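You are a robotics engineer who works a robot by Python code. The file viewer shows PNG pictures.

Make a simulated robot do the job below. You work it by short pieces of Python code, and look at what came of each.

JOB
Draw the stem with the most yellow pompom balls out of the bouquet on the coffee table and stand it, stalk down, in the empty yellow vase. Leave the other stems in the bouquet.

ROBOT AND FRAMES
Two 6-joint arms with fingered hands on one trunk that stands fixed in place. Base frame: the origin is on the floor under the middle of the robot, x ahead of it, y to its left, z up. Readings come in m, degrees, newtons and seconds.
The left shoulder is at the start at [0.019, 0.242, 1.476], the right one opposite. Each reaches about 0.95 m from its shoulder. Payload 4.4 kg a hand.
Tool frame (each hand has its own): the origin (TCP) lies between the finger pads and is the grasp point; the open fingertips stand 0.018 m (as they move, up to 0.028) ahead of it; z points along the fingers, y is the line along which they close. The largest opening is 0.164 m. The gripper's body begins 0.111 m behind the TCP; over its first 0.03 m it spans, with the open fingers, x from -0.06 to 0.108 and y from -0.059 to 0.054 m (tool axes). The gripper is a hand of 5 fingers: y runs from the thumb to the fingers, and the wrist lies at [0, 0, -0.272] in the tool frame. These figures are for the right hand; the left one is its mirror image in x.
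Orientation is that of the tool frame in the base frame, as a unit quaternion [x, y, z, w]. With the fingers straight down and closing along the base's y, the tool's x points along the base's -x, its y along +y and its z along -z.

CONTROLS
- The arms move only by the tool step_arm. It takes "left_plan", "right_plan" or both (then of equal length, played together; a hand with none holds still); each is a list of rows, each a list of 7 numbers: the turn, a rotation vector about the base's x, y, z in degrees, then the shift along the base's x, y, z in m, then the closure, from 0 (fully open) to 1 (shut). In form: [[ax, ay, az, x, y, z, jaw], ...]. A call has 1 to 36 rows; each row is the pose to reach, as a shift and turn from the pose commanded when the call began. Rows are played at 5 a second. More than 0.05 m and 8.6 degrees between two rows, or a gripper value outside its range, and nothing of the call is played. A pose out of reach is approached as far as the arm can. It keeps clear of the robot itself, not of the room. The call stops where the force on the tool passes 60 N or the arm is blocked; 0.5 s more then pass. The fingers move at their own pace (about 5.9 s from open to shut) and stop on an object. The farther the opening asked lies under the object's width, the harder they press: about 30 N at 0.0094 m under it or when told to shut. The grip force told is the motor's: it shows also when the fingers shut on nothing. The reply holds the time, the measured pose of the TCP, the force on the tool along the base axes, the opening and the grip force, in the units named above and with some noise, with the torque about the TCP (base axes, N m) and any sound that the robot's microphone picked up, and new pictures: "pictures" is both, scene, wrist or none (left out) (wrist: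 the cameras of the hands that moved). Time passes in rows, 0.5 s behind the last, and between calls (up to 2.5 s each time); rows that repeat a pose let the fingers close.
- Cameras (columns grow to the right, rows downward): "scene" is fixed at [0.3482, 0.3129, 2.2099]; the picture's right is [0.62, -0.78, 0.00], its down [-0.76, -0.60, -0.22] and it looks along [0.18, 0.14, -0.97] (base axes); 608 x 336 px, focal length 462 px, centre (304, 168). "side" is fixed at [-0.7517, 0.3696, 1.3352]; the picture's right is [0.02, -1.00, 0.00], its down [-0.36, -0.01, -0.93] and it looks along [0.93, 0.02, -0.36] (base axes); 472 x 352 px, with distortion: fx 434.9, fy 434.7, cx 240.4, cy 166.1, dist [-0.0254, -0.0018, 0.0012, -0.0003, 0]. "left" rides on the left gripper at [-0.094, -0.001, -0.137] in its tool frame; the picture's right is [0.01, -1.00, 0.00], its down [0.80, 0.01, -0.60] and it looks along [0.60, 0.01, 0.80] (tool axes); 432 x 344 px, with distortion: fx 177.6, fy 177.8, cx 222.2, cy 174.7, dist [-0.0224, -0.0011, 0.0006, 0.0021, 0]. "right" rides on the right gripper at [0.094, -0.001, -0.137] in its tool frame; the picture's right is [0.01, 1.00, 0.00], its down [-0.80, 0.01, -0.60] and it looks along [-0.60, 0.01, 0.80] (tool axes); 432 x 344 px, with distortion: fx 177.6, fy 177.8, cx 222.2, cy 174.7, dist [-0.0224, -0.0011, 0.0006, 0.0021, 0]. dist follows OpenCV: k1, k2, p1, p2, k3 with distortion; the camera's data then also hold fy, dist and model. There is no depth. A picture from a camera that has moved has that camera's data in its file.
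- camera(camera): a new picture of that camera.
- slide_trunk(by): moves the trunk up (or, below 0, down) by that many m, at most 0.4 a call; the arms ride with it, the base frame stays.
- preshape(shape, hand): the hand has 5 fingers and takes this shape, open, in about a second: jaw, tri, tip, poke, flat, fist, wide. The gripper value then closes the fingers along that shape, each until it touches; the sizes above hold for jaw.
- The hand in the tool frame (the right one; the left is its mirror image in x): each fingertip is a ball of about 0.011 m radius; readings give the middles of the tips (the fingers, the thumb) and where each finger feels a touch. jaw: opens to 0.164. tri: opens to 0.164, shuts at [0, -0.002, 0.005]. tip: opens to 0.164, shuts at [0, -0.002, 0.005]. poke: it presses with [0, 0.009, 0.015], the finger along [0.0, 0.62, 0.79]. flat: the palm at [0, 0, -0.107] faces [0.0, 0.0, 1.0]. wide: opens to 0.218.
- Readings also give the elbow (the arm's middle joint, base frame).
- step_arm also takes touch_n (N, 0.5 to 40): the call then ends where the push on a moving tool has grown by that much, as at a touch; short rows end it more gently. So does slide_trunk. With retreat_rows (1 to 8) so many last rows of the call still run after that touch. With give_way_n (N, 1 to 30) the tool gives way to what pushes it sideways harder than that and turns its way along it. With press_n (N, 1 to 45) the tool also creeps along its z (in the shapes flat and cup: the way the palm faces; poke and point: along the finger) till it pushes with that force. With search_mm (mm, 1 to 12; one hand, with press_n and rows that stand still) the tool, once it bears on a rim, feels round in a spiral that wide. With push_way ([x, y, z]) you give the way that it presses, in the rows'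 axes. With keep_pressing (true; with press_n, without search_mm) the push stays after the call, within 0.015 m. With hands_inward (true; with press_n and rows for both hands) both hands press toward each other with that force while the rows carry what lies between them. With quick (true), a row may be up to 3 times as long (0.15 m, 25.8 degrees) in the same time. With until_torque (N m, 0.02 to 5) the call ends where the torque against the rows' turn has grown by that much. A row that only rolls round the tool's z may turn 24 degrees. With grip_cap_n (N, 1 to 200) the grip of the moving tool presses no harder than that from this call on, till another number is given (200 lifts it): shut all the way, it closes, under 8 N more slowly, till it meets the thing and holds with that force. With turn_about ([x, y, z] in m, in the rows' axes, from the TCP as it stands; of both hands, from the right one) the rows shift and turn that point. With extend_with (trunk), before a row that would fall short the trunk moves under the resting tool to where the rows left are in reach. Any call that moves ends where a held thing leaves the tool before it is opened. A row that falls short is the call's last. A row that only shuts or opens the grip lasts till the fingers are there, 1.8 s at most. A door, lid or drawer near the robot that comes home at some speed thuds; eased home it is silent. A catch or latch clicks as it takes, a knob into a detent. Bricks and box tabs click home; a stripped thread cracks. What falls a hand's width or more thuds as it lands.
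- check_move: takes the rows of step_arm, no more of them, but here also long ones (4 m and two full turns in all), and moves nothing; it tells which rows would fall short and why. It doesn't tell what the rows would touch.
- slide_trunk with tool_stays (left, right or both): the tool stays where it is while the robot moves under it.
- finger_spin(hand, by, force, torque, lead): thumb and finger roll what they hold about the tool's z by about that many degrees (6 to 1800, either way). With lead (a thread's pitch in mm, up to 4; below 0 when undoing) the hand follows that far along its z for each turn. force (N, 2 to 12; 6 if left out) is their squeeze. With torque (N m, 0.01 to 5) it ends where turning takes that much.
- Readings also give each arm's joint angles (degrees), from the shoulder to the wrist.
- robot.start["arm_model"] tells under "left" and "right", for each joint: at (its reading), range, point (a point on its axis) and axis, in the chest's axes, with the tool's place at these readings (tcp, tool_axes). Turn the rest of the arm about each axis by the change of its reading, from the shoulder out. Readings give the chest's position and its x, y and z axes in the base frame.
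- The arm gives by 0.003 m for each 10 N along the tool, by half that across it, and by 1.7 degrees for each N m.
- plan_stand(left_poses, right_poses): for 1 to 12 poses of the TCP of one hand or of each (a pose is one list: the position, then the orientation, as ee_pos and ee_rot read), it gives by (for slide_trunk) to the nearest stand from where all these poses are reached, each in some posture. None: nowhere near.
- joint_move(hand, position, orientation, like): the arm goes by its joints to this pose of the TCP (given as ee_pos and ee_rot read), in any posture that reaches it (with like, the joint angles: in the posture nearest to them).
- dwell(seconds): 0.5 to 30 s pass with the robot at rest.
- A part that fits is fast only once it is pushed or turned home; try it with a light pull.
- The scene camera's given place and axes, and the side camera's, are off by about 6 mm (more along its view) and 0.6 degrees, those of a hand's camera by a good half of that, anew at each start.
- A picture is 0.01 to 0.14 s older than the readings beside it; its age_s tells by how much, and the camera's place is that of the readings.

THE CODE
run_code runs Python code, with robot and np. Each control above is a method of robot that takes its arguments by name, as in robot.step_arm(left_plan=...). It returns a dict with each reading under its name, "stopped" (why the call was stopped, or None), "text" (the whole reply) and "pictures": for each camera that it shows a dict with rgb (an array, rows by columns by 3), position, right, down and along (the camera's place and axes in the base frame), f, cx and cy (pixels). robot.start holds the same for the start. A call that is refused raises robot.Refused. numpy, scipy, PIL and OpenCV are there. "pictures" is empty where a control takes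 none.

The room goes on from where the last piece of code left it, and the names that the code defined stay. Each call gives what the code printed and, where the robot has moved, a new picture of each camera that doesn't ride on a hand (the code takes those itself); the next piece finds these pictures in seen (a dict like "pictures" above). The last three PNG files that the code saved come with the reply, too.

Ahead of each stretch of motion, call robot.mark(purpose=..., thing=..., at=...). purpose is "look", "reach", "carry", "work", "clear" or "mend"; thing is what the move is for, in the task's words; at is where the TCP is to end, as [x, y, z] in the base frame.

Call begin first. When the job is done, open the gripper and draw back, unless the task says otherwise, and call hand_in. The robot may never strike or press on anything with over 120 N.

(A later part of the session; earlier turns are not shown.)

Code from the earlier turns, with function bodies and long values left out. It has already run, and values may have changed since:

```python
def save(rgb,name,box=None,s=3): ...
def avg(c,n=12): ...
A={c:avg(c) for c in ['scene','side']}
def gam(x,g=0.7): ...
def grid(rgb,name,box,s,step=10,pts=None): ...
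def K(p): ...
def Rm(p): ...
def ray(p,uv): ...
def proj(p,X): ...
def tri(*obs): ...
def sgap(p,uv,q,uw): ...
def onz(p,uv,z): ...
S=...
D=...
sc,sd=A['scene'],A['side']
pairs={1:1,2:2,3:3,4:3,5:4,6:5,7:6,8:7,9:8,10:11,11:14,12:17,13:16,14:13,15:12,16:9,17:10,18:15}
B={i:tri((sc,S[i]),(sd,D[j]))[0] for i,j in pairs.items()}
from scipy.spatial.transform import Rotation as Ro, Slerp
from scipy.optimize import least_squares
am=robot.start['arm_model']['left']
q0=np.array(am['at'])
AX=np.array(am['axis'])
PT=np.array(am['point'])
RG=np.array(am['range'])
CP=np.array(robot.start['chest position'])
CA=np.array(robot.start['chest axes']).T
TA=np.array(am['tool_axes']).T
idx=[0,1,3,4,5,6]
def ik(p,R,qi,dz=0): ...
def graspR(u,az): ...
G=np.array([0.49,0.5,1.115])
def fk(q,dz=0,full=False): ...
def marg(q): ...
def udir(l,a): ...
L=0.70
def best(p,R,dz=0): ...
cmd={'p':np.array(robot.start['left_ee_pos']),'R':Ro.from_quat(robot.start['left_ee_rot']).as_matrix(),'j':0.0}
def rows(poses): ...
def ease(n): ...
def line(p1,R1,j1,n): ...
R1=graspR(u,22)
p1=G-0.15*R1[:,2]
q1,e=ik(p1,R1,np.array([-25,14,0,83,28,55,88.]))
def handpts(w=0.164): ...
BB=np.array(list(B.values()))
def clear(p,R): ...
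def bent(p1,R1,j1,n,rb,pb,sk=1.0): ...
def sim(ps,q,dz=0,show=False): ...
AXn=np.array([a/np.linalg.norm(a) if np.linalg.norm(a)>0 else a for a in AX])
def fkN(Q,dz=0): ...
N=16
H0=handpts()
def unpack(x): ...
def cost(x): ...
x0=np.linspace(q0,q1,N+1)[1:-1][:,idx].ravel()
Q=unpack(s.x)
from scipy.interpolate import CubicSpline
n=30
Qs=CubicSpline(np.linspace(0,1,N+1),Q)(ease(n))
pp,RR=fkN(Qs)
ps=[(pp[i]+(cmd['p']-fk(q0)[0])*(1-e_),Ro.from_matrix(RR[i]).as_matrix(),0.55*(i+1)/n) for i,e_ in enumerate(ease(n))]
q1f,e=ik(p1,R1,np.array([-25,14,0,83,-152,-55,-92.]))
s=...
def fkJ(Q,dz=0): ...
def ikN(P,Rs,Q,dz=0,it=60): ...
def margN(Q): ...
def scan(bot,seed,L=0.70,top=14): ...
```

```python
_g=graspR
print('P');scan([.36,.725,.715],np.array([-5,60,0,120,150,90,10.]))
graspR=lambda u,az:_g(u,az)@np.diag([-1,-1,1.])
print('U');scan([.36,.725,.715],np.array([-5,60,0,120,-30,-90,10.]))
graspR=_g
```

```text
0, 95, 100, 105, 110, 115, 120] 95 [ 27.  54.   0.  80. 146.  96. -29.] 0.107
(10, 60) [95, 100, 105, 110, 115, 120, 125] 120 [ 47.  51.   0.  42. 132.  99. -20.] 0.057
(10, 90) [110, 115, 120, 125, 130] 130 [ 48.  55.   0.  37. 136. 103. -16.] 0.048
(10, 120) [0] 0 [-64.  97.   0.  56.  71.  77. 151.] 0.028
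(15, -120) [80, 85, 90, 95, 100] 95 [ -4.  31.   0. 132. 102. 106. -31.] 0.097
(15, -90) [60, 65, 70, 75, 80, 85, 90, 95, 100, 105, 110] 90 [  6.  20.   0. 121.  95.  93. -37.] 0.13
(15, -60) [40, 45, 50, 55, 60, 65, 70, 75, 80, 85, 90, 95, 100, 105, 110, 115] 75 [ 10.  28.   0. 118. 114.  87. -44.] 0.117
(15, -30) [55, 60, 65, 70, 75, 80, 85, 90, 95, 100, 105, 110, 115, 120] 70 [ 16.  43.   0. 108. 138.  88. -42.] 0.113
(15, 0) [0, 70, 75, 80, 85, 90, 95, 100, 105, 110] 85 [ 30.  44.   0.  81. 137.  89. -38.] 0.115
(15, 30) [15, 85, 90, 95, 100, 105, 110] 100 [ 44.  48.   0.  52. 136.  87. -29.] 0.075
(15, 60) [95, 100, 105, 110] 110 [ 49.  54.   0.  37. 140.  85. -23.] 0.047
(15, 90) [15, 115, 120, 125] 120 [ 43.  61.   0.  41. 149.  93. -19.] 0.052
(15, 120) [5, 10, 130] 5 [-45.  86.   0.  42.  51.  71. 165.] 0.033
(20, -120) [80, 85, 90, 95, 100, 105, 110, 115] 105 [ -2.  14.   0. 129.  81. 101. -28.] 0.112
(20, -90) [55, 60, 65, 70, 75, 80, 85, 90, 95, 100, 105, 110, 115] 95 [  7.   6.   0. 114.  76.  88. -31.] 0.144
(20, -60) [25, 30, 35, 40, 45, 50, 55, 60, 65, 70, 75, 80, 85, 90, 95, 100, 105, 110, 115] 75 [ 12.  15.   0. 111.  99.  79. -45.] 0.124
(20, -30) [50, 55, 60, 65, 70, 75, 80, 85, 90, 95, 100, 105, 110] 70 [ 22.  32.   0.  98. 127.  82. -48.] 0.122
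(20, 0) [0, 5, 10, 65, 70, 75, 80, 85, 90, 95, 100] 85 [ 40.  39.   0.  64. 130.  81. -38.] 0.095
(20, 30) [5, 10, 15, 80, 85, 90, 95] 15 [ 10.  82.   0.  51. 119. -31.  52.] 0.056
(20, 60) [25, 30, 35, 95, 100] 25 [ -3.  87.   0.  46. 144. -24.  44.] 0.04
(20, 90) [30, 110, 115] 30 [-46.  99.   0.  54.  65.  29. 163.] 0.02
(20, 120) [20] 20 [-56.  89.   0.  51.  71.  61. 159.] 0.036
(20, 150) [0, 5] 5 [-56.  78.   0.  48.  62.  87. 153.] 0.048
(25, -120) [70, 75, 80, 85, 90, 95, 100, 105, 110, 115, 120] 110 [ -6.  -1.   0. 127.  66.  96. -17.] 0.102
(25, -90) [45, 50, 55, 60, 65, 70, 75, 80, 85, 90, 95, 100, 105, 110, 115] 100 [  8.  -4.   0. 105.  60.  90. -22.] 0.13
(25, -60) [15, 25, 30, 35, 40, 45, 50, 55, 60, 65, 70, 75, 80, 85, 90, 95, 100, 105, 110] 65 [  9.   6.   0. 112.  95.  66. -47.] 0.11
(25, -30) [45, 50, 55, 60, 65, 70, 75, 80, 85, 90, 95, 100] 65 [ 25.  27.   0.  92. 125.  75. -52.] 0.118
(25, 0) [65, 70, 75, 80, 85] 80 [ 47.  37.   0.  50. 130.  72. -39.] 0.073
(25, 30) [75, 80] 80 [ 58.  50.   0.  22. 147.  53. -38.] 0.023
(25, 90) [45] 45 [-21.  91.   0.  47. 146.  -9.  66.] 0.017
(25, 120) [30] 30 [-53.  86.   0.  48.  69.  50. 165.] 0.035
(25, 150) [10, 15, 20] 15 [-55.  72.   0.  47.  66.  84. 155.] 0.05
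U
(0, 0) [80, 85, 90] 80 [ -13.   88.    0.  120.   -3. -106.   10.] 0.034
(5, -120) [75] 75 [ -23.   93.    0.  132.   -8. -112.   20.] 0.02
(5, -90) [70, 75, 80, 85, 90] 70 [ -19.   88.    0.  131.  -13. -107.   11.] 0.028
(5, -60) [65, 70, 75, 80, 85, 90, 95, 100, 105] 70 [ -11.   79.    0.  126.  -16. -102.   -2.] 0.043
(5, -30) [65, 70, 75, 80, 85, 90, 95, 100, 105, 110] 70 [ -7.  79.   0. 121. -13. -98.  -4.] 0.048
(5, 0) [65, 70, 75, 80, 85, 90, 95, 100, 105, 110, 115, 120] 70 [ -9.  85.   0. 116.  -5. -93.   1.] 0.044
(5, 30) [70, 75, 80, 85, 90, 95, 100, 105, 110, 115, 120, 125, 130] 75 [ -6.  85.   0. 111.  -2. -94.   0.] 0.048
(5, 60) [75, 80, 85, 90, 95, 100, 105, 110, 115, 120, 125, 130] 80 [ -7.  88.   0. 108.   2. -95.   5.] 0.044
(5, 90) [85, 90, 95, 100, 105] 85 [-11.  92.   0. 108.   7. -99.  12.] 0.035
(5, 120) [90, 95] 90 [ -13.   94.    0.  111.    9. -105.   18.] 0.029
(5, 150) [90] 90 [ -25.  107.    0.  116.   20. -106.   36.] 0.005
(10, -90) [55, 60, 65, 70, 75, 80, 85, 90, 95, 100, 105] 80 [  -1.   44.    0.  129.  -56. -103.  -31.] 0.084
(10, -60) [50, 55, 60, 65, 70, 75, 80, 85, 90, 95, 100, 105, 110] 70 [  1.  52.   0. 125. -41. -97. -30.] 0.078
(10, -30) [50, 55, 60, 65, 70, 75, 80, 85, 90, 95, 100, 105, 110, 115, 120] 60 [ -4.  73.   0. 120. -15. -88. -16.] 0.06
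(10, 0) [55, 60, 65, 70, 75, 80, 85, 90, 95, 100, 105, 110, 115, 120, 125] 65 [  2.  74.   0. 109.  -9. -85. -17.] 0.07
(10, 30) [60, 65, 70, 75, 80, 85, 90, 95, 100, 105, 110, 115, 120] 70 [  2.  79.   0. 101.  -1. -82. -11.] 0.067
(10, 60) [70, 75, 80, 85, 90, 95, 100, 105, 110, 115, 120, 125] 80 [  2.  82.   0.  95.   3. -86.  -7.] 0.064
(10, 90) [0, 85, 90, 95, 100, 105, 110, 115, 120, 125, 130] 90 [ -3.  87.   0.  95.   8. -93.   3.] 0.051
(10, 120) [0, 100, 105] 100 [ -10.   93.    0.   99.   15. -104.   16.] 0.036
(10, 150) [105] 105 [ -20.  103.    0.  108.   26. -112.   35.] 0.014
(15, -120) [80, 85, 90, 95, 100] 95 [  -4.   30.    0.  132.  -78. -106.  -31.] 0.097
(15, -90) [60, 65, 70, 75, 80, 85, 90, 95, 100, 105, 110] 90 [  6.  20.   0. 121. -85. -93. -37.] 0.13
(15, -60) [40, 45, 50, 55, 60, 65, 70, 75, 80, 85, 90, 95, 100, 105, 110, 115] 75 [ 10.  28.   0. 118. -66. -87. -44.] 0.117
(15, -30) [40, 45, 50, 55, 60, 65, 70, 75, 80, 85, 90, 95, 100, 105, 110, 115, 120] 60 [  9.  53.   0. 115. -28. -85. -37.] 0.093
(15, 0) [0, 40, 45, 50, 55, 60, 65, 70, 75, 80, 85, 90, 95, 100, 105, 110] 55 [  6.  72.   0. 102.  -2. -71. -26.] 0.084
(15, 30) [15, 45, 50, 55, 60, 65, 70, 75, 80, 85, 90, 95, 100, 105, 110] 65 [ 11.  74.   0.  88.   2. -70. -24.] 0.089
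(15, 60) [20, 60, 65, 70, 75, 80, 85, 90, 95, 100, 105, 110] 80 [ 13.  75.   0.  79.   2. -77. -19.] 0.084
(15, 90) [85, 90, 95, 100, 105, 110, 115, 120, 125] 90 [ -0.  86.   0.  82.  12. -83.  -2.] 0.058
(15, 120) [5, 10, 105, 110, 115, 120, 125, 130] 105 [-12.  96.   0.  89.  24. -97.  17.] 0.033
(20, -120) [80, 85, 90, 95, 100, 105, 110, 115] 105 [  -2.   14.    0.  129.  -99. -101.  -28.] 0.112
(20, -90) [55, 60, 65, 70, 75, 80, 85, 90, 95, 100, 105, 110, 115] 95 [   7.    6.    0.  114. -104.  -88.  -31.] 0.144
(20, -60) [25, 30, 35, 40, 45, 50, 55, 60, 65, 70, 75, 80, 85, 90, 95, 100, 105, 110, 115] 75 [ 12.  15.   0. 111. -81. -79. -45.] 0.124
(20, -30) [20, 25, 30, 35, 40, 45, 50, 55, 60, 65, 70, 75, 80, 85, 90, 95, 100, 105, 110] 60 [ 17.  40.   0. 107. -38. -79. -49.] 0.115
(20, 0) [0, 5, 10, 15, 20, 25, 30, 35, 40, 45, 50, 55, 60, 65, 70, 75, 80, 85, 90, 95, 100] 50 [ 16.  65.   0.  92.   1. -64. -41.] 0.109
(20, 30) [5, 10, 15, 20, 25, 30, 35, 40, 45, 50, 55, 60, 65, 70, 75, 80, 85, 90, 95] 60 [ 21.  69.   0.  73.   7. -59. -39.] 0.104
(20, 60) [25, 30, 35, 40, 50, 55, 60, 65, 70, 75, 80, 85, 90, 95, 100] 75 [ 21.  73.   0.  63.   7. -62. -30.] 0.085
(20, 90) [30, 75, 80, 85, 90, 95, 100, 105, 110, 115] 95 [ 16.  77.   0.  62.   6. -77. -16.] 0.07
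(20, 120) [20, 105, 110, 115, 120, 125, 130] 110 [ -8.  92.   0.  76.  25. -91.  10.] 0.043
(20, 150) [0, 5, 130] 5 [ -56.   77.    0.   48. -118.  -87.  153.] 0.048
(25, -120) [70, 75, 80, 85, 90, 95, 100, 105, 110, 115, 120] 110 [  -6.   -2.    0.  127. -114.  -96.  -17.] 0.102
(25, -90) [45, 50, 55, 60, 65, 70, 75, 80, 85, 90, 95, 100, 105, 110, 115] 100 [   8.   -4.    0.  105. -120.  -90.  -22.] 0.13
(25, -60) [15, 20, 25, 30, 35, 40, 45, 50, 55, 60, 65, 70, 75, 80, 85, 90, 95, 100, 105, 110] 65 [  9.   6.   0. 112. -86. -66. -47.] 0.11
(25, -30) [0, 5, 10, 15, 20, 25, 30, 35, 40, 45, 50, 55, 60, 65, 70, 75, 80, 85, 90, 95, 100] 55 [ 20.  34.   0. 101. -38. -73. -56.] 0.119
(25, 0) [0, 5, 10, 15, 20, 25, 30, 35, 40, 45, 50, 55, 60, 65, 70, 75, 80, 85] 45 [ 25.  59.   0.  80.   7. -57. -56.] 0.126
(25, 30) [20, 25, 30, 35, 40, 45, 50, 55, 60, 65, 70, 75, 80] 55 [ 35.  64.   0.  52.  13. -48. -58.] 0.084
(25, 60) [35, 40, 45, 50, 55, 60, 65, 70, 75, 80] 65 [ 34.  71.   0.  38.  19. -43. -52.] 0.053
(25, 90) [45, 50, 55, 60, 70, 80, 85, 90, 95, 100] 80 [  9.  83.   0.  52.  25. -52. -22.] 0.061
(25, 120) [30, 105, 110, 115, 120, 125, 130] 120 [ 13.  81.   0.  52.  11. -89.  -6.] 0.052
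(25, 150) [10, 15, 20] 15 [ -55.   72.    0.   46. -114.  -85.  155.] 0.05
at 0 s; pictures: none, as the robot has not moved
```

```python
def rows(poses):
    out=[];prev=np.zeros(3)
    for p,R,j in poses:
        r=np.degrees(Ro.from_matrix(R@cmd['R'].T).as_rotvec());a=np.linalg.norm(r)
        if a>1:
            r2=r*(a-360)/a
            if np.linalg.norm(r2-prev)<np.linalg.norm(r-prev): r=r2
        prev=r;out.append([float(x) for x in list(r)+list(p-cmd['p'])+[j]])
    return out
def cost(x):
    Q=unpack(x);p,R=fkN(Q)
    dr=Ro.from_matrix(R[1:]@R[:-1].transpose(0,2,1)).as_rotvec()
    H=np.einsum('nij,kj->nki',R,H0)+p[:,None]
    d=np.linalg.norm(H[:,:,None]-BB[None,None],axis=3).min((1,2))-0.035
    return np.r_[2.5*dr.ravel(),8*np.diff(p,axis=0).ravel(),0.8*np.radians(np.diff(Q,axis=0)).ravel(),30*np.maximum(0,0.06-d[2:]),1.5*np.radians(np.diff(Q,2,axis=0)).ravel(),0.05*np.maximum(0,Q[:,5]-102)]
s=least_squares(cost,s.x if hasattr(s,'x') else Q[1:-1][:,idx].ravel(),max_nfev=80)
Q=unpack(s.x)
def ease(n,r=0.22):
    t=np.linspace(0,1,2001);v=np.minimum(1,np.minimum(t,1-t)/r+0.05);s=np.cumsum(v);s=(s-s[0])/(s[-1]-s[0])
    return np.interp(np.arange(1,n+1)/n,t,s)
cs=CubicSpline(np.linspace(0,1,N+1),Q);tt=np.linspace(0,1,400);_,Rf=fkN(cs(tt))
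arc=np.r_[0,np.cumsum(Ro.from_matrix(Rf[1:]@Rf[:-1].transpose(0,2,1)).magnitude())];print(np.degrees(arc[-1]))
n=36;es=np.interp(ease(n,0.1),arc/arc[-1],tt)
pp,RR=fkN(cs(es))
ps=[(pp[i]+(cmd['p']-fk(q0)[0])*(1-e_),Ro.from_matrix(RR[i]).as_matrix(),0.55*(i+1)/n) for i,e_ in enumerate(es)]
print(sim(ps,q0,show=True))
rw=np.array(rows(ps));print(np.linalg.norm(np.diff(rw[:,:3],axis=0),axis=1))
print(robot.check_move(left_plan=rows(ps))['text'])
```

```text
283.23356900636844
[0.329 0.419 1.135] [  -2.   71.    0.  121. -106.   97.  -60.] 0.0 0.047 1.5 0.003
[0.324 0.413 1.138] [  -2.   72.    0.  120. -102.   98.  -58.] 0.0 0.052 4.1 0.008
[0.316 0.404 1.143] [ -1.  72.   0. 118. -96.  99. -54.] 0.0 0.061 6.5 0.013
[0.307 0.392 1.152] [ -0.  73.   0. 115. -90. 100. -50.] 0.0 0.065 8.4 0.018
[0.298 0.379 1.162] [  0.  73.   0. 113. -83. 101. -46.] 0.0 0.067 8.6 0.018
[0.29  0.366 1.172] [  0.  73.   0. 110. -76. 101. -42.] 0.0 0.065 8.6 0.018
[0.283 0.354 1.181] [ -0.  73.   0. 108. -70. 102. -38.] 0.0 0.065 8.6 0.017
[0.277 0.342 1.192] [ -1.  72.   0. 105. -65. 102. -33.] 0.0 0.063 8.6 0.017
[0.272 0.33  1.201] [ -1.  71.   0. 103. -59. 102. -29.] 0.0 0.061 8.6 0.016
[0.269 0.32  1.209] [ -2.  70.   0. 101. -54. 103. -25.] 0.0 0.06 8.6 0.013
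[0.268 0.311 1.216] [ -3.  68.   0.  99. -50. 103. -21.] 0.0 0.061 8.6 0.011
[0.269 0.304 1.222] [ -4.  66.   0.  96. -46. 103. -17.] 0.0 0.067 8.6 0.009
[0.27  0.298 1.227] [ -5.  63.   0.  94. -42. 103. -12.] 0.0 0.076 8.6 0.008
[0.272 0.293 1.232] [ -6.  60.   0.  92. -38. 103.  -8.] 0.0 0.089 8.6 0.007
[0.274 0.289 1.236] [ -7.  57.   0.  90. -35. 103.  -4.] 0.0 0.104 8.6 0.006
[0.277 0.287 1.239] [ -8.  54.   0.  88. -31. 103.   1.] 0.0 0.115 8.6 0.005
[0.281 0.287 1.241] [ -9.  51.   0.  86. -28. 103.   6.] 0.0 0.111 8.6 0.004
[0.285 0.288 1.242] [ -9.  48.   0.  84. -24. 104.  10.] 0.0 0.109 8.6 0.004
[0.289 0.291 1.242] [-10.  44.   0.  82. -21. 104.  15.] 0.0 0.109 8.6 0.005
[0.293 0.296 1.24 ] [-11.  41.   0.  80. -18. 103.  20.] 0.0 0.111 8.6 0.006
[0.297 0.302 1.236] [-11.  38.   0.  78. -15. 103.  25.] 0.0 0.113 8.6 0.008
[0.301 0.309 1.231] [-12.  35.   0.  76. -11. 103.  30.] 0.0 0.107 8.6 0.01
[0.305 0.317 1.224] [-13.  32.   0.  74.  -8. 102.  35.] 0.0 0.105 8.6 0.011
[0.309 0.326 1.216] [-14.  29.   0.  73.  -5. 101.  40.] 0.0 0.107 8.6 0.013
[0.314 0.336 1.206] [-14.  26.   0.  72.  -1. 100.  45.] 0.0 0.111 8.6 0.014
[0.318 0.346 1.195] [-15.  23.   0.  71.   2.  98.  50.] 0.0 0.119 8.6 0.016
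[0.323 0.357 1.183] [-16.  21.   0.  70.   5.  95.  56.] 0.0 0.116 8.6 0.017
[0.328 0.369 1.169] [-17.  19.   0.  71.   9.  91.  60.] 0.0 0.101 8.6 0.019
[0.334 0.381 1.155] [-19.  17.   0.  71.  12.  87.  65.] 0.0 0.087 8.6 0.02
[0.339 0.393 1.139] [-20.  15.   0.  72.  15.  83.  70.] 0.0 0.081 8.6 0.021
[0.345 0.406 1.122] [-21.  14.   0.  73.  18.  78.  75.] 0.0 0.084 8.6 0.022
[0.35  0.419 1.103] [-22.  13.   0.  75.  21.  72.  79.] 0.0 0.096 8.6 0.023
[0.355 0.432 1.085] [-24.  13.   0.  77.  24.  66.  83.] 0.0 0.107 8.4 0.023
[0.359 0.441 1.07 ] [-25.  13.   0.  78.  26.  61.  86.] 0.0 0.106 6.4 0.018
[0.361 0.446 1.061] [-25.  13.   0.  79.  28.  58.  88.] 0.0 0.104 4.0 0.011
[0.362 0.448 1.057] [-25.  13.   0.  79.  28.  57.  89.] 0.0 0.103 1.6 0.004
{'end': array([-25.,  13.,   0.,  79.,  28.,  57.,  89.]), 'err': np.float64(0.0), 'dq': np.float64(6.9), 'j6': np.float64(57.0), 'clr': np.float64(0.047), 'turn': 283, 'mx': np.float64(8.6), 'marg': 11}
[ 4.057  6.46   8.445  8.648  8.648  8.648  8.649  8.651  8.654  8.657
  8.666  8.683  8.712  8.753  8.814  8.9    9.018  9.173  9.37   9.614
  9.902 10.227 10.588 10.987 11.441 11.975 12.596 13.309 14.116 15.017
 16.02  16.679 13.462  8.772  3.6  ]
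every row is in reach
left fingertips at the last pose, as now bent (base frame): [[0.321, 0.539, 1.083], [0.333, 0.539, 1.056], [0.345, 0.539, 1.031], [0.357, 0.539, 1.004], [0.396, 0.36, 1.069]]
at 0 s; pictures: scene, side
```

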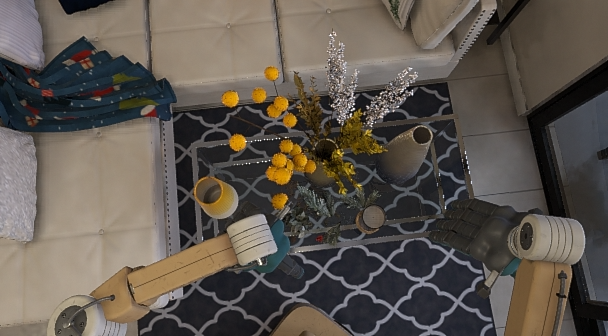

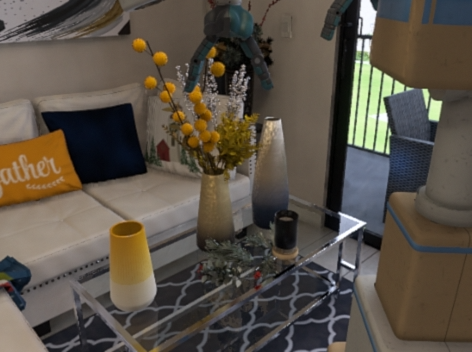

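```python
Rs0=Ro.from_quat(robot.start['left_ee_rot']).as_matrix()
camT=np.array([-0.094,-0.001,-0.137]);camR=Rm(A['left'])@Rs0
print(camR, Rs0.T@(A['left']['position']-cmd['p']))
def vcam(p,R):
    c=dict(A['left']);M=camR@R.T;c.update(position=p+R@camT,right=M[0],down=M[1],along=M[2]);return c
for i,(p,R,j) in enumerate(ps):
    if i>14:
        c=vcam(p,R);print(i,c['position'],R[:,2],proj(c,np.array([B[16],G,B[12],[0.7,0.5,0.74]])).round(0).tolist(),round(np.linalg.norm(rw[i,:3])))
```

```text
[[ 0.013 -1.     0.002]
 [ 0.802  0.009 -0.598]
 [ 0.598  0.009  0.802]] [-0.094 -0.001 -0.137]
15 [0.285 0.416 1.134] [-0.153 -0.984  0.088] [[13930.0, 10026.0], [-102.0, 34.0], [-25.0, 217.0], [3.0, 250.0]] 123
16 [0.272 0.405 1.124] [-0.102 -0.974  0.201] [[-10078735.0, -8759237.0], [13.0, 47.0], [-64.0, 170.0], [-27.0, 211.0]] 131
17 [0.26  0.393 1.115] [-0.047 -0.95   0.309] [[-1083.0, -1179.0], [11723.0, 8929.0], [-108.0, 115.0], [-63.0, 168.0]] 139
18 [0.249 0.381 1.107] [ 0.01  -0.911  0.412] [[457.0, 455.0], [-8645896.0, -8050038.0], [-126.0, 59.0], [-102.0, 116.0]] 147
19 [0.238 0.369 1.101] [ 0.069 -0.859  0.507] [[428.0, 464.0], [-786.0, -961.0], [294.0, 208.0], [-128.0, 61.0]] 155
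20 [0.228 0.358 1.096] [ 0.13  -0.794  0.593] [[369.0, 418.0], [450.0, 472.0], [27971.0, 17385.0], [47.0, 92.0]] 162
21 [0.219 0.349 1.092] [ 0.192 -0.719  0.668] [[324.0, 377.0], [410.0, 467.0], [-12918337.0, -9910220.0], [5072.0, 3106.0]] 170
22 [0.21 0.34 1.09] [ 0.255 -0.634  0.73 ] [[290.0, 342.0], [352.0, 418.0], [-1950.0, -1836.0], [57370364.0, 43006537.0]] 177
23 [0.203 0.333 1.088] [ 0.319 -0.541  0.778] [[265.0, 312.0], [310.0, 375.0], [450.0, 418.0], [-22708.0, -20509.0]] 184
24 [0.197 0.328 1.088] [ 0.383 -0.443  0.811] [[246.0, 286.0], [279.0, 339.0], [452.0, 463.0], [187.0, 130.0]] 191
25 [0.192 0.325 1.089] [ 0.447 -0.341  0.827] [[231.0, 261.0], [256.0, 308.0], [392.0, 423.0], [466.0, 475.0]] 197
26 [0.189 0.324 1.09 ] [ 0.509 -0.239  0.827] [[220.0, 238.0], [239.0, 281.0], [345.0, 384.0], [417.0, 454.0]] 204
27 [0.188 0.326 1.092] [ 0.569 -0.137  0.811] [[212.0, 216.0], [226.0, 256.0], [311.0, 350.0], [364.0, 413.0]] 210
28 [0.187 0.33  1.094] [ 0.626 -0.039  0.779] [[207.0, 193.0], [217.0, 233.0], [285.0, 321.0], [324.0, 376.0]] 217
29 [0.188 0.338 1.095] [0.679 0.054 0.732] [[204.0, 171.0], [211.0, 211.0], [266.0, 296.0], [294.0, 344.0]] 223
30 [0.191 0.348 1.096] [0.728 0.139 0.671] [[205.0, 148.0], [208.0, 189.0], [252.0, 273.0], [272.0, 317.0]] 228
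31 [0.195 0.361 1.096] [0.773 0.215 0.598] [[209.0, 124.0], [208.0, 167.0], [242.0, 252.0], [255.0, 293.0]] 234
32 [0.199 0.376 1.095] [0.81  0.277 0.516] [[217.0, 100.0], [212.0, 146.0], [235.0, 234.0], [242.0, 272.0]] 239
33 [0.203 0.388 1.093] [0.836 0.317 0.448] [[227.0, 81.0], [217.0, 129.0], [232.0, 220.0], [234.0, 257.0]] 242
34 [0.205 0.397 1.091] [0.85  0.338 0.404] [[234.0, 68.0], [221.0, 119.0], [230.0, 212.0], [230.0, 248.0]] 244
35 [0.206 0.4   1.09 ] [0.856 0.346 0.385] [[238.0, 63.0], [223.0, 115.0], [229.0, 209.0], [228.0, 245.0]] 245
at 0 s; pictures: none, as the robot has not moved
```

```python
n=36;es=np.interp(ease(n,0.08),arc/arc[-1],tt)
pp,RR=fkN(cs(es))
ps=[(pp[i]+(cmd['p']-fk(q0)[0])*(1-e_),Ro.from_matrix(RR[i]).as_matrix(),0.55*(i+1)/n) for i,e_ in enumerate(es)]
print(sim(ps,q0))
def go(ps,**kw):
    global last
    r=robot.step_arm(left_plan=rows(ps),**kw);last=r
    if r['stopped']:
        cmd.update(p=np.array(r['left_ee_pos']),R=Ro.from_quat(r['left_ee_rot']).as_matrix(),j=ps[-1][2])
    else: cmd.update(p=ps[-1][0].copy(),R=ps[-1][1].copy(),j=ps[-1][2])
    print('\n'.join(l for l in r['text'].split('\n') if not l.startswith('right')));return r
robot.mark(purpose='reach',thing='the stem with the most yellow pompom balls',at=[float(x) for x in G])
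r=robot.preshape(shape='tri',hand='left');print(r['left_fingertips'],r['left_ee_pos'])
try:
    go(ps)
except robot.Refused as e: print('refused',e)
```

```text
{'end': array([-25.,  13.,   0.,  79.,  28.,  57.,  89.]), 'err': np.float64(0.0), 'dq': np.float64(6.9), 'j6': np.float64(57.0), 'clr': np.float64(0.047), 'turn': 283, 'mx': np.float64(8.5), 'marg': 11}
[[-0.0431, 0.093, 0.0073], [-0.0138, 0.0936, 0.0074], [0.0136, 0.0935, 0.0077], [0.0427, 0.0924, 0.0073], [0.0001, -0.097, 0.0029]] [0.3315, 0.4216, 1.133]
time: 9.3
left_ee_pos: [0.362, 0.4519, 1.0547]
left_ee_rot: [-0.146, 0.534, 0.097, 0.827]
left_contact_force: [-0.1, -0.1, 0.6]
left_wrist_torque: [0.03, 0.04, 0.01]
left_grip_width: 0.074
left_finger_force: 0.0
left_shape: tri
left_fingertips: [[-0.0424, 0.0491, 0.0066], [-0.0137, 0.049, 0.0059], [0.0143, 0.0493, 0.0052], [0.043, 0.0485, 0.0049], [0.0001, -0.0502, 0.0037]]
left_joint angles: [-24.3, 13.2, 0.0, 77.4, 28.4, 58.1, 89.1]
left_elbow: [-0.1063, 0.3162, 1.1535]
left joints allow a turn about the tool's z of: [260.0, -80.0]
trunk travel left (down, up): [-0.728, 0.014]
chest position: [-0.0114, -0.0276, 1.4778]
chest axes: [[1.0, -0.0001, 0.0082], [0.0, 0.9998, 0.0187], [-0.0082, -0.0187, 0.9998]]
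at 9 s; pictures: scene, side
```

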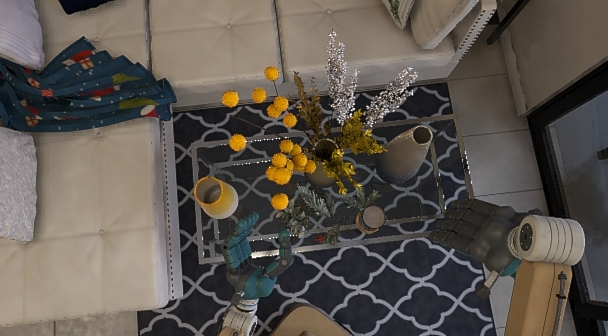

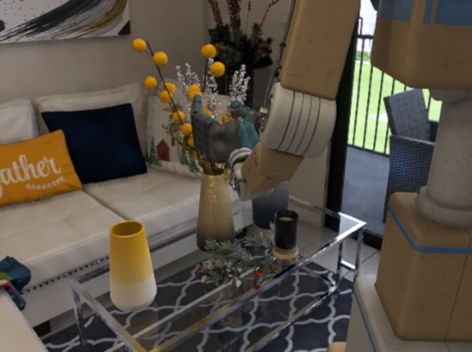

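```python
V1={c:avg(c,10) for c in ['left','scene','side']}
print({k:v for k,v in V1['left'].items() if k!='rgb'})
print(robot.camera(camera='left')['text'])
pr={i:proj(V1['left'],X)[0] for i,X in B.items()}
grid(gam(V1['left']['rgb']),'a.png',(0,0,432,344),3,step=20)
grid(gam(V1['left']['rgb']),'b.png',(130,30,310,250),6,pts=pr)
grid(gam(V1['side']['rgb']),'c.png',(130,30,280,190),7)
```

```text
{'position': array([0.206, 0.402, 1.087]), 'right': array([ 0.319, -0.94 ,  0.124]), 'down': array([-0.186, -0.19 , -0.964]), 'along': array([ 0.929,  0.284, -0.236]), 'f': 177.6, 'cx': 222.2, 'cy': 174.7, 'fy': 177.8, 'dist': array([-0.022, -0.001,  0.001,  0.002,  0.   ]), 'model': 'radial', 'age_s': 0.082, 't': None}
taken
at 9 s; pictures: a.png, b.png, c.png
```

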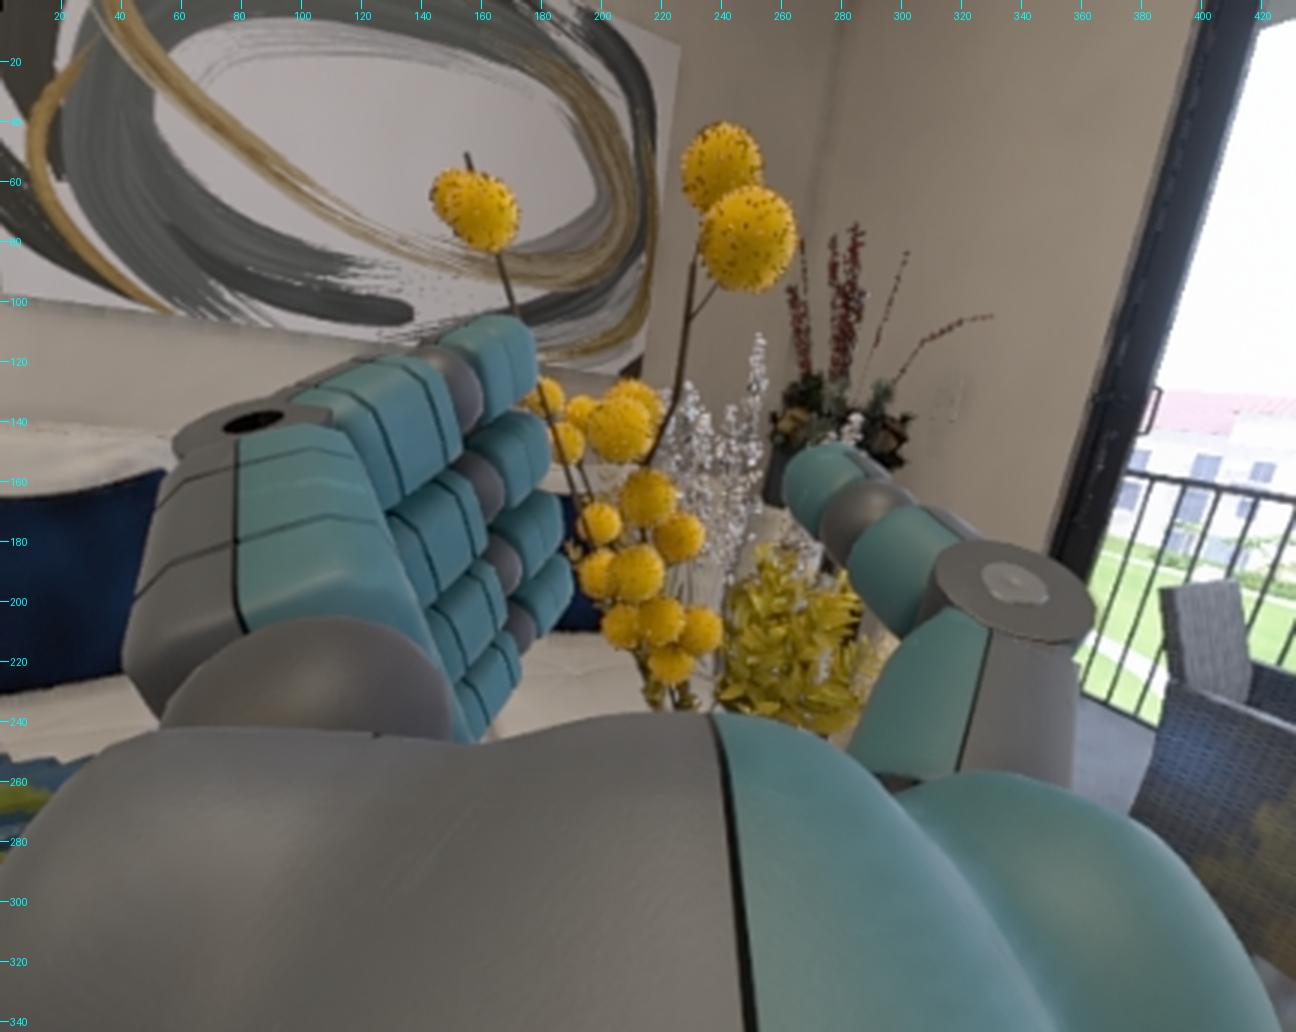

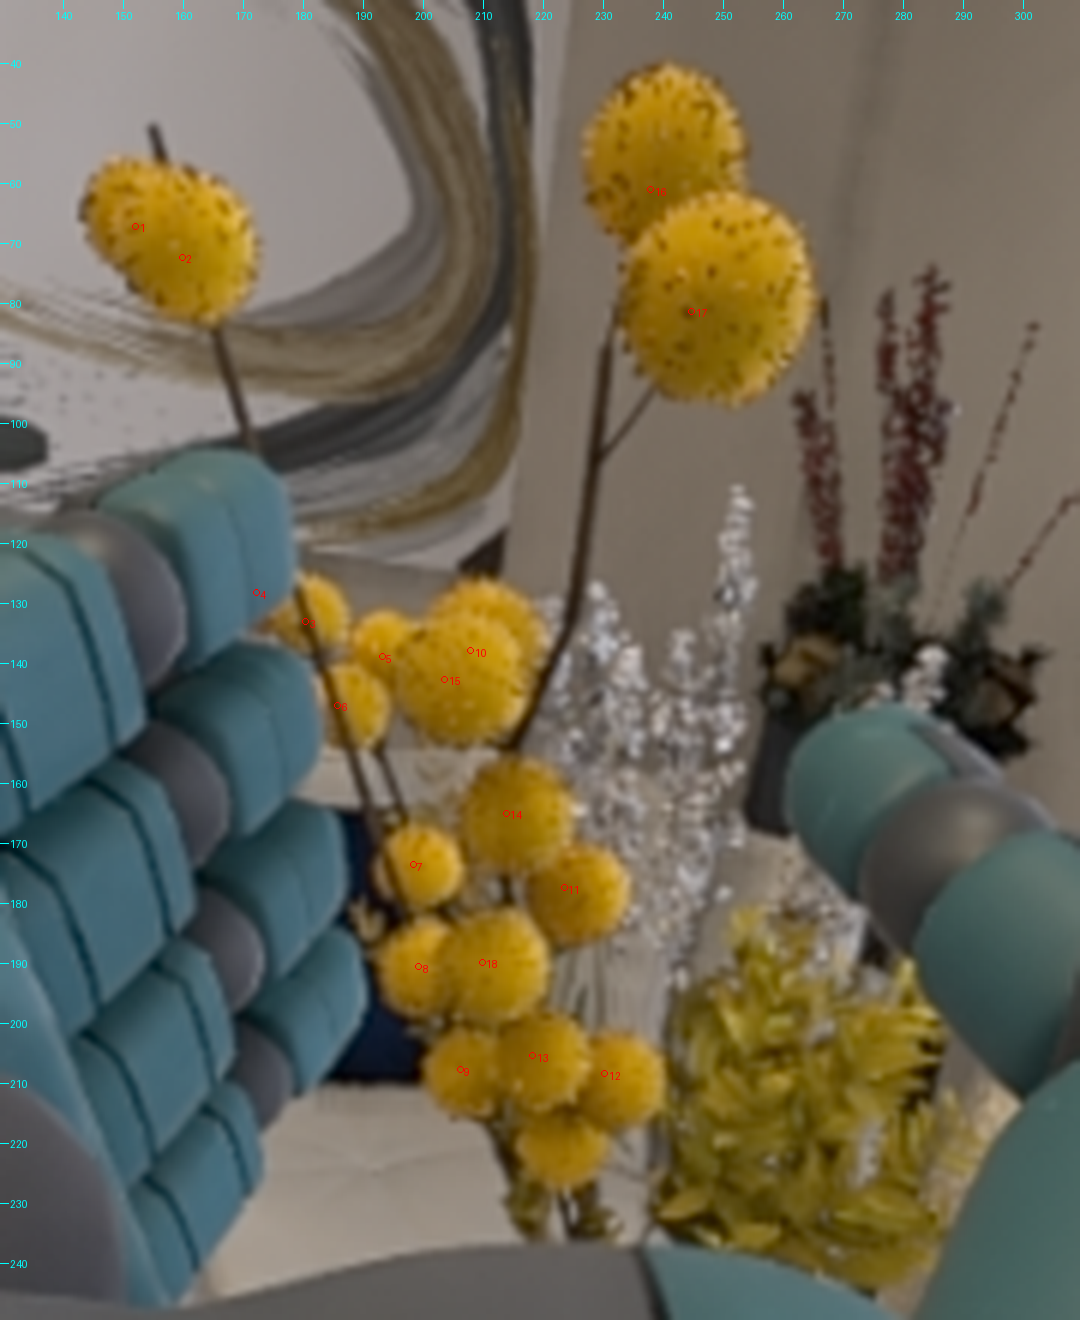

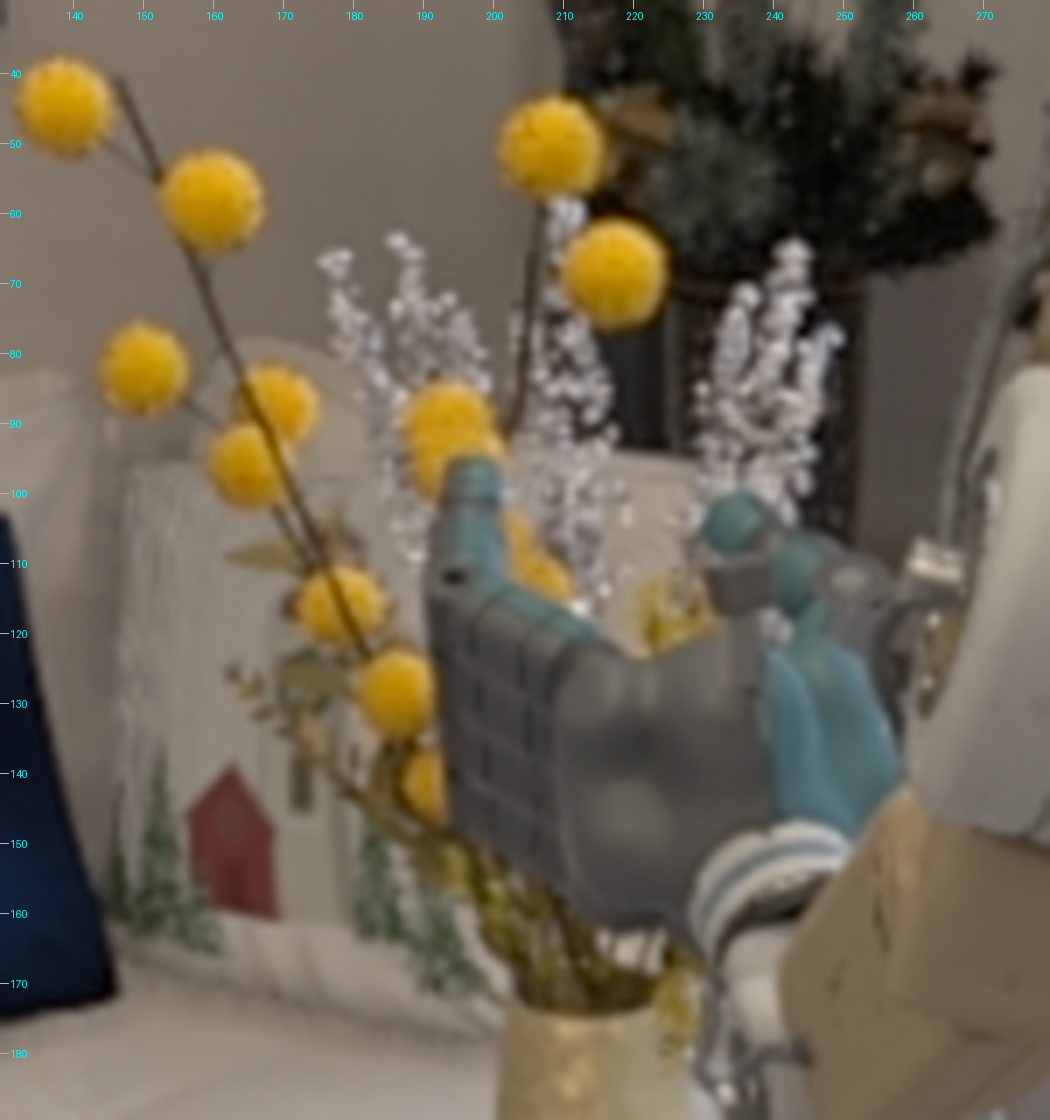

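```python
L1=V1['left']
LP={1:(151,64.7),2:(161.3,70.6),3:(180.8,131.7),5:(194.3,138),6:(187,147),7:(199.2,173.5),8:(200.8,190.6),9:(207.8,207.8),10:(210,135.7),11:(225.5,178.3),12:(231.8,209.3),13:(219.3,206),14:(215.3,165),15:(206.3,142.5),16:(240.2,56.3),17:(248.6,79.8),18:(211.5,190.3),19:(223,219.6)}
D[9]=(208.2,50.6);D[11]=(193.6,90.8);pairs[19]=18
obs=[]
for i in LP:
    obs.append(('L1',i,LP[i],0.5))
for i,uv in S.items():
    if i!=4: obs.append(('sc',i,uv,1.5 if i in(13,14,18) else 0.4))
for i,j in pairs.items():
    if i not in(3,4): obs.append(('sd',i,D[j],0.4))
obs+=[('sc','yv',(208.3,189.7),0.5),('sd','yv',(126.7,228.3),0.5),('L0','yv',(120.2,78.6),0.7),('R0',12,(404.8,79.2),0.7)]
cams={'sc':sc,'sd':sd,'L1':L1,'L0':A['left'],'R0':A['right']}
def adj(p,x):
    c=dict(p);M=Rm(p);M2=Ro.from_rotvec(x[:3]).as_matrix()@M
    c.update(position=np.array(p['position'])+M.T@x[3:6],right=M2[0],down=M2[1],along=M2[2]);return c
def grp(k): return {'sc':0,'sd':1,'R0':3}.get(k,2)
def bundle(obs,X0):
    ks=list(dict.fromkeys(o[1] for o in obs))
    sig=np.array([[.008]*3+[.005,.005,.009]]*2+[[.005]*3+[.002,.002,.003]]*2).ravel()
    def f(x):
        cc={k:adj(p,x[6*grp(k):6*grp(k)+6]) for k,p in cams.items()};X=dict(zip(ks,x[24:].reshape(-1,3)))
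        return np.r_[np.concatenate([(proj(cc[c],X[k])[0]-uv)/s for c,k,uv,s in obs]),x[:24]/sig]
    s=least_squares(f,np.r_[np.zeros(24),np.concatenate([X0[k] for k in ks])],loss='soft_l1',f_scale=2,x_scale=0.003)
    print('rms',np.sqrt(np.mean(s.fun**2)));print((s.x[:24]*np.tile([57.3]*3+[1000]*3,4)).reshape(4,6))
    for o,e in zip(obs,s.fun[:-24].reshape(-1,2)):
        if np.abs(e).max()>1.8: print(o,e)
    return s.x[:24].reshape(4,6),dict(zip(ks,s.x[24:].reshape(-1,3)))
X0=dict(B);X0[19]=np.array([0.6,0.51,0.875]);X0['yv']=np.array([.366,.732,.697])
cx,X=bundle(obs,X0)
for k,v in X.items(): print(k,v)
grid(gam(V1['scene']['rgb'],0.6),'a.png',(255,135,325,215),15,step=5)
grid(gam(L1['rgb']),'b.png',(190,70,260,190),10,step=5)
grid(gam(L1['rgb'],0.5),'c.png',(180,160,255,240),14,step=5)
```

```text
rms 0.4856477357974149
[[ 0.61  -0.007  0.187 -0.015  1.728 -2.815]
 [ 0.038 -0.202 -0.169  2.603  0.84   5.305]
 [ 0.255 -0.136 -0.053  0.365  1.136 -3.205]
 [ 0.111 -0.459 -0.375  1.596  1.319 -2.19 ]]
1 [0.541 0.687 1.203]
2 [0.477 0.614 1.172]
3 [0.691 0.697 1.068]
5 [0.644 0.626 1.058]
6 [0.622 0.634 1.034]
7 [0.645 0.601 0.963]
8 [0.584 0.566 0.938]
9 [0.601 0.548 0.89 ]
10 [0.519 0.53  1.074]
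11 [0.568 0.502 0.987]
12 [0.583 0.48  0.911]
13 [0.564 0.507 0.921]
14 [0.529 0.515 1.02 ]
15 [0.485 0.522 1.064]
16 [0.476 0.479 1.192]
17 [0.433 0.452 1.15 ]
18 [0.521 0.514 0.969]
19 [0.583 0.499 0.879]
yv [0.35  0.718 0.706]
at 9 s; pictures: a.png, b.png, c.png
```

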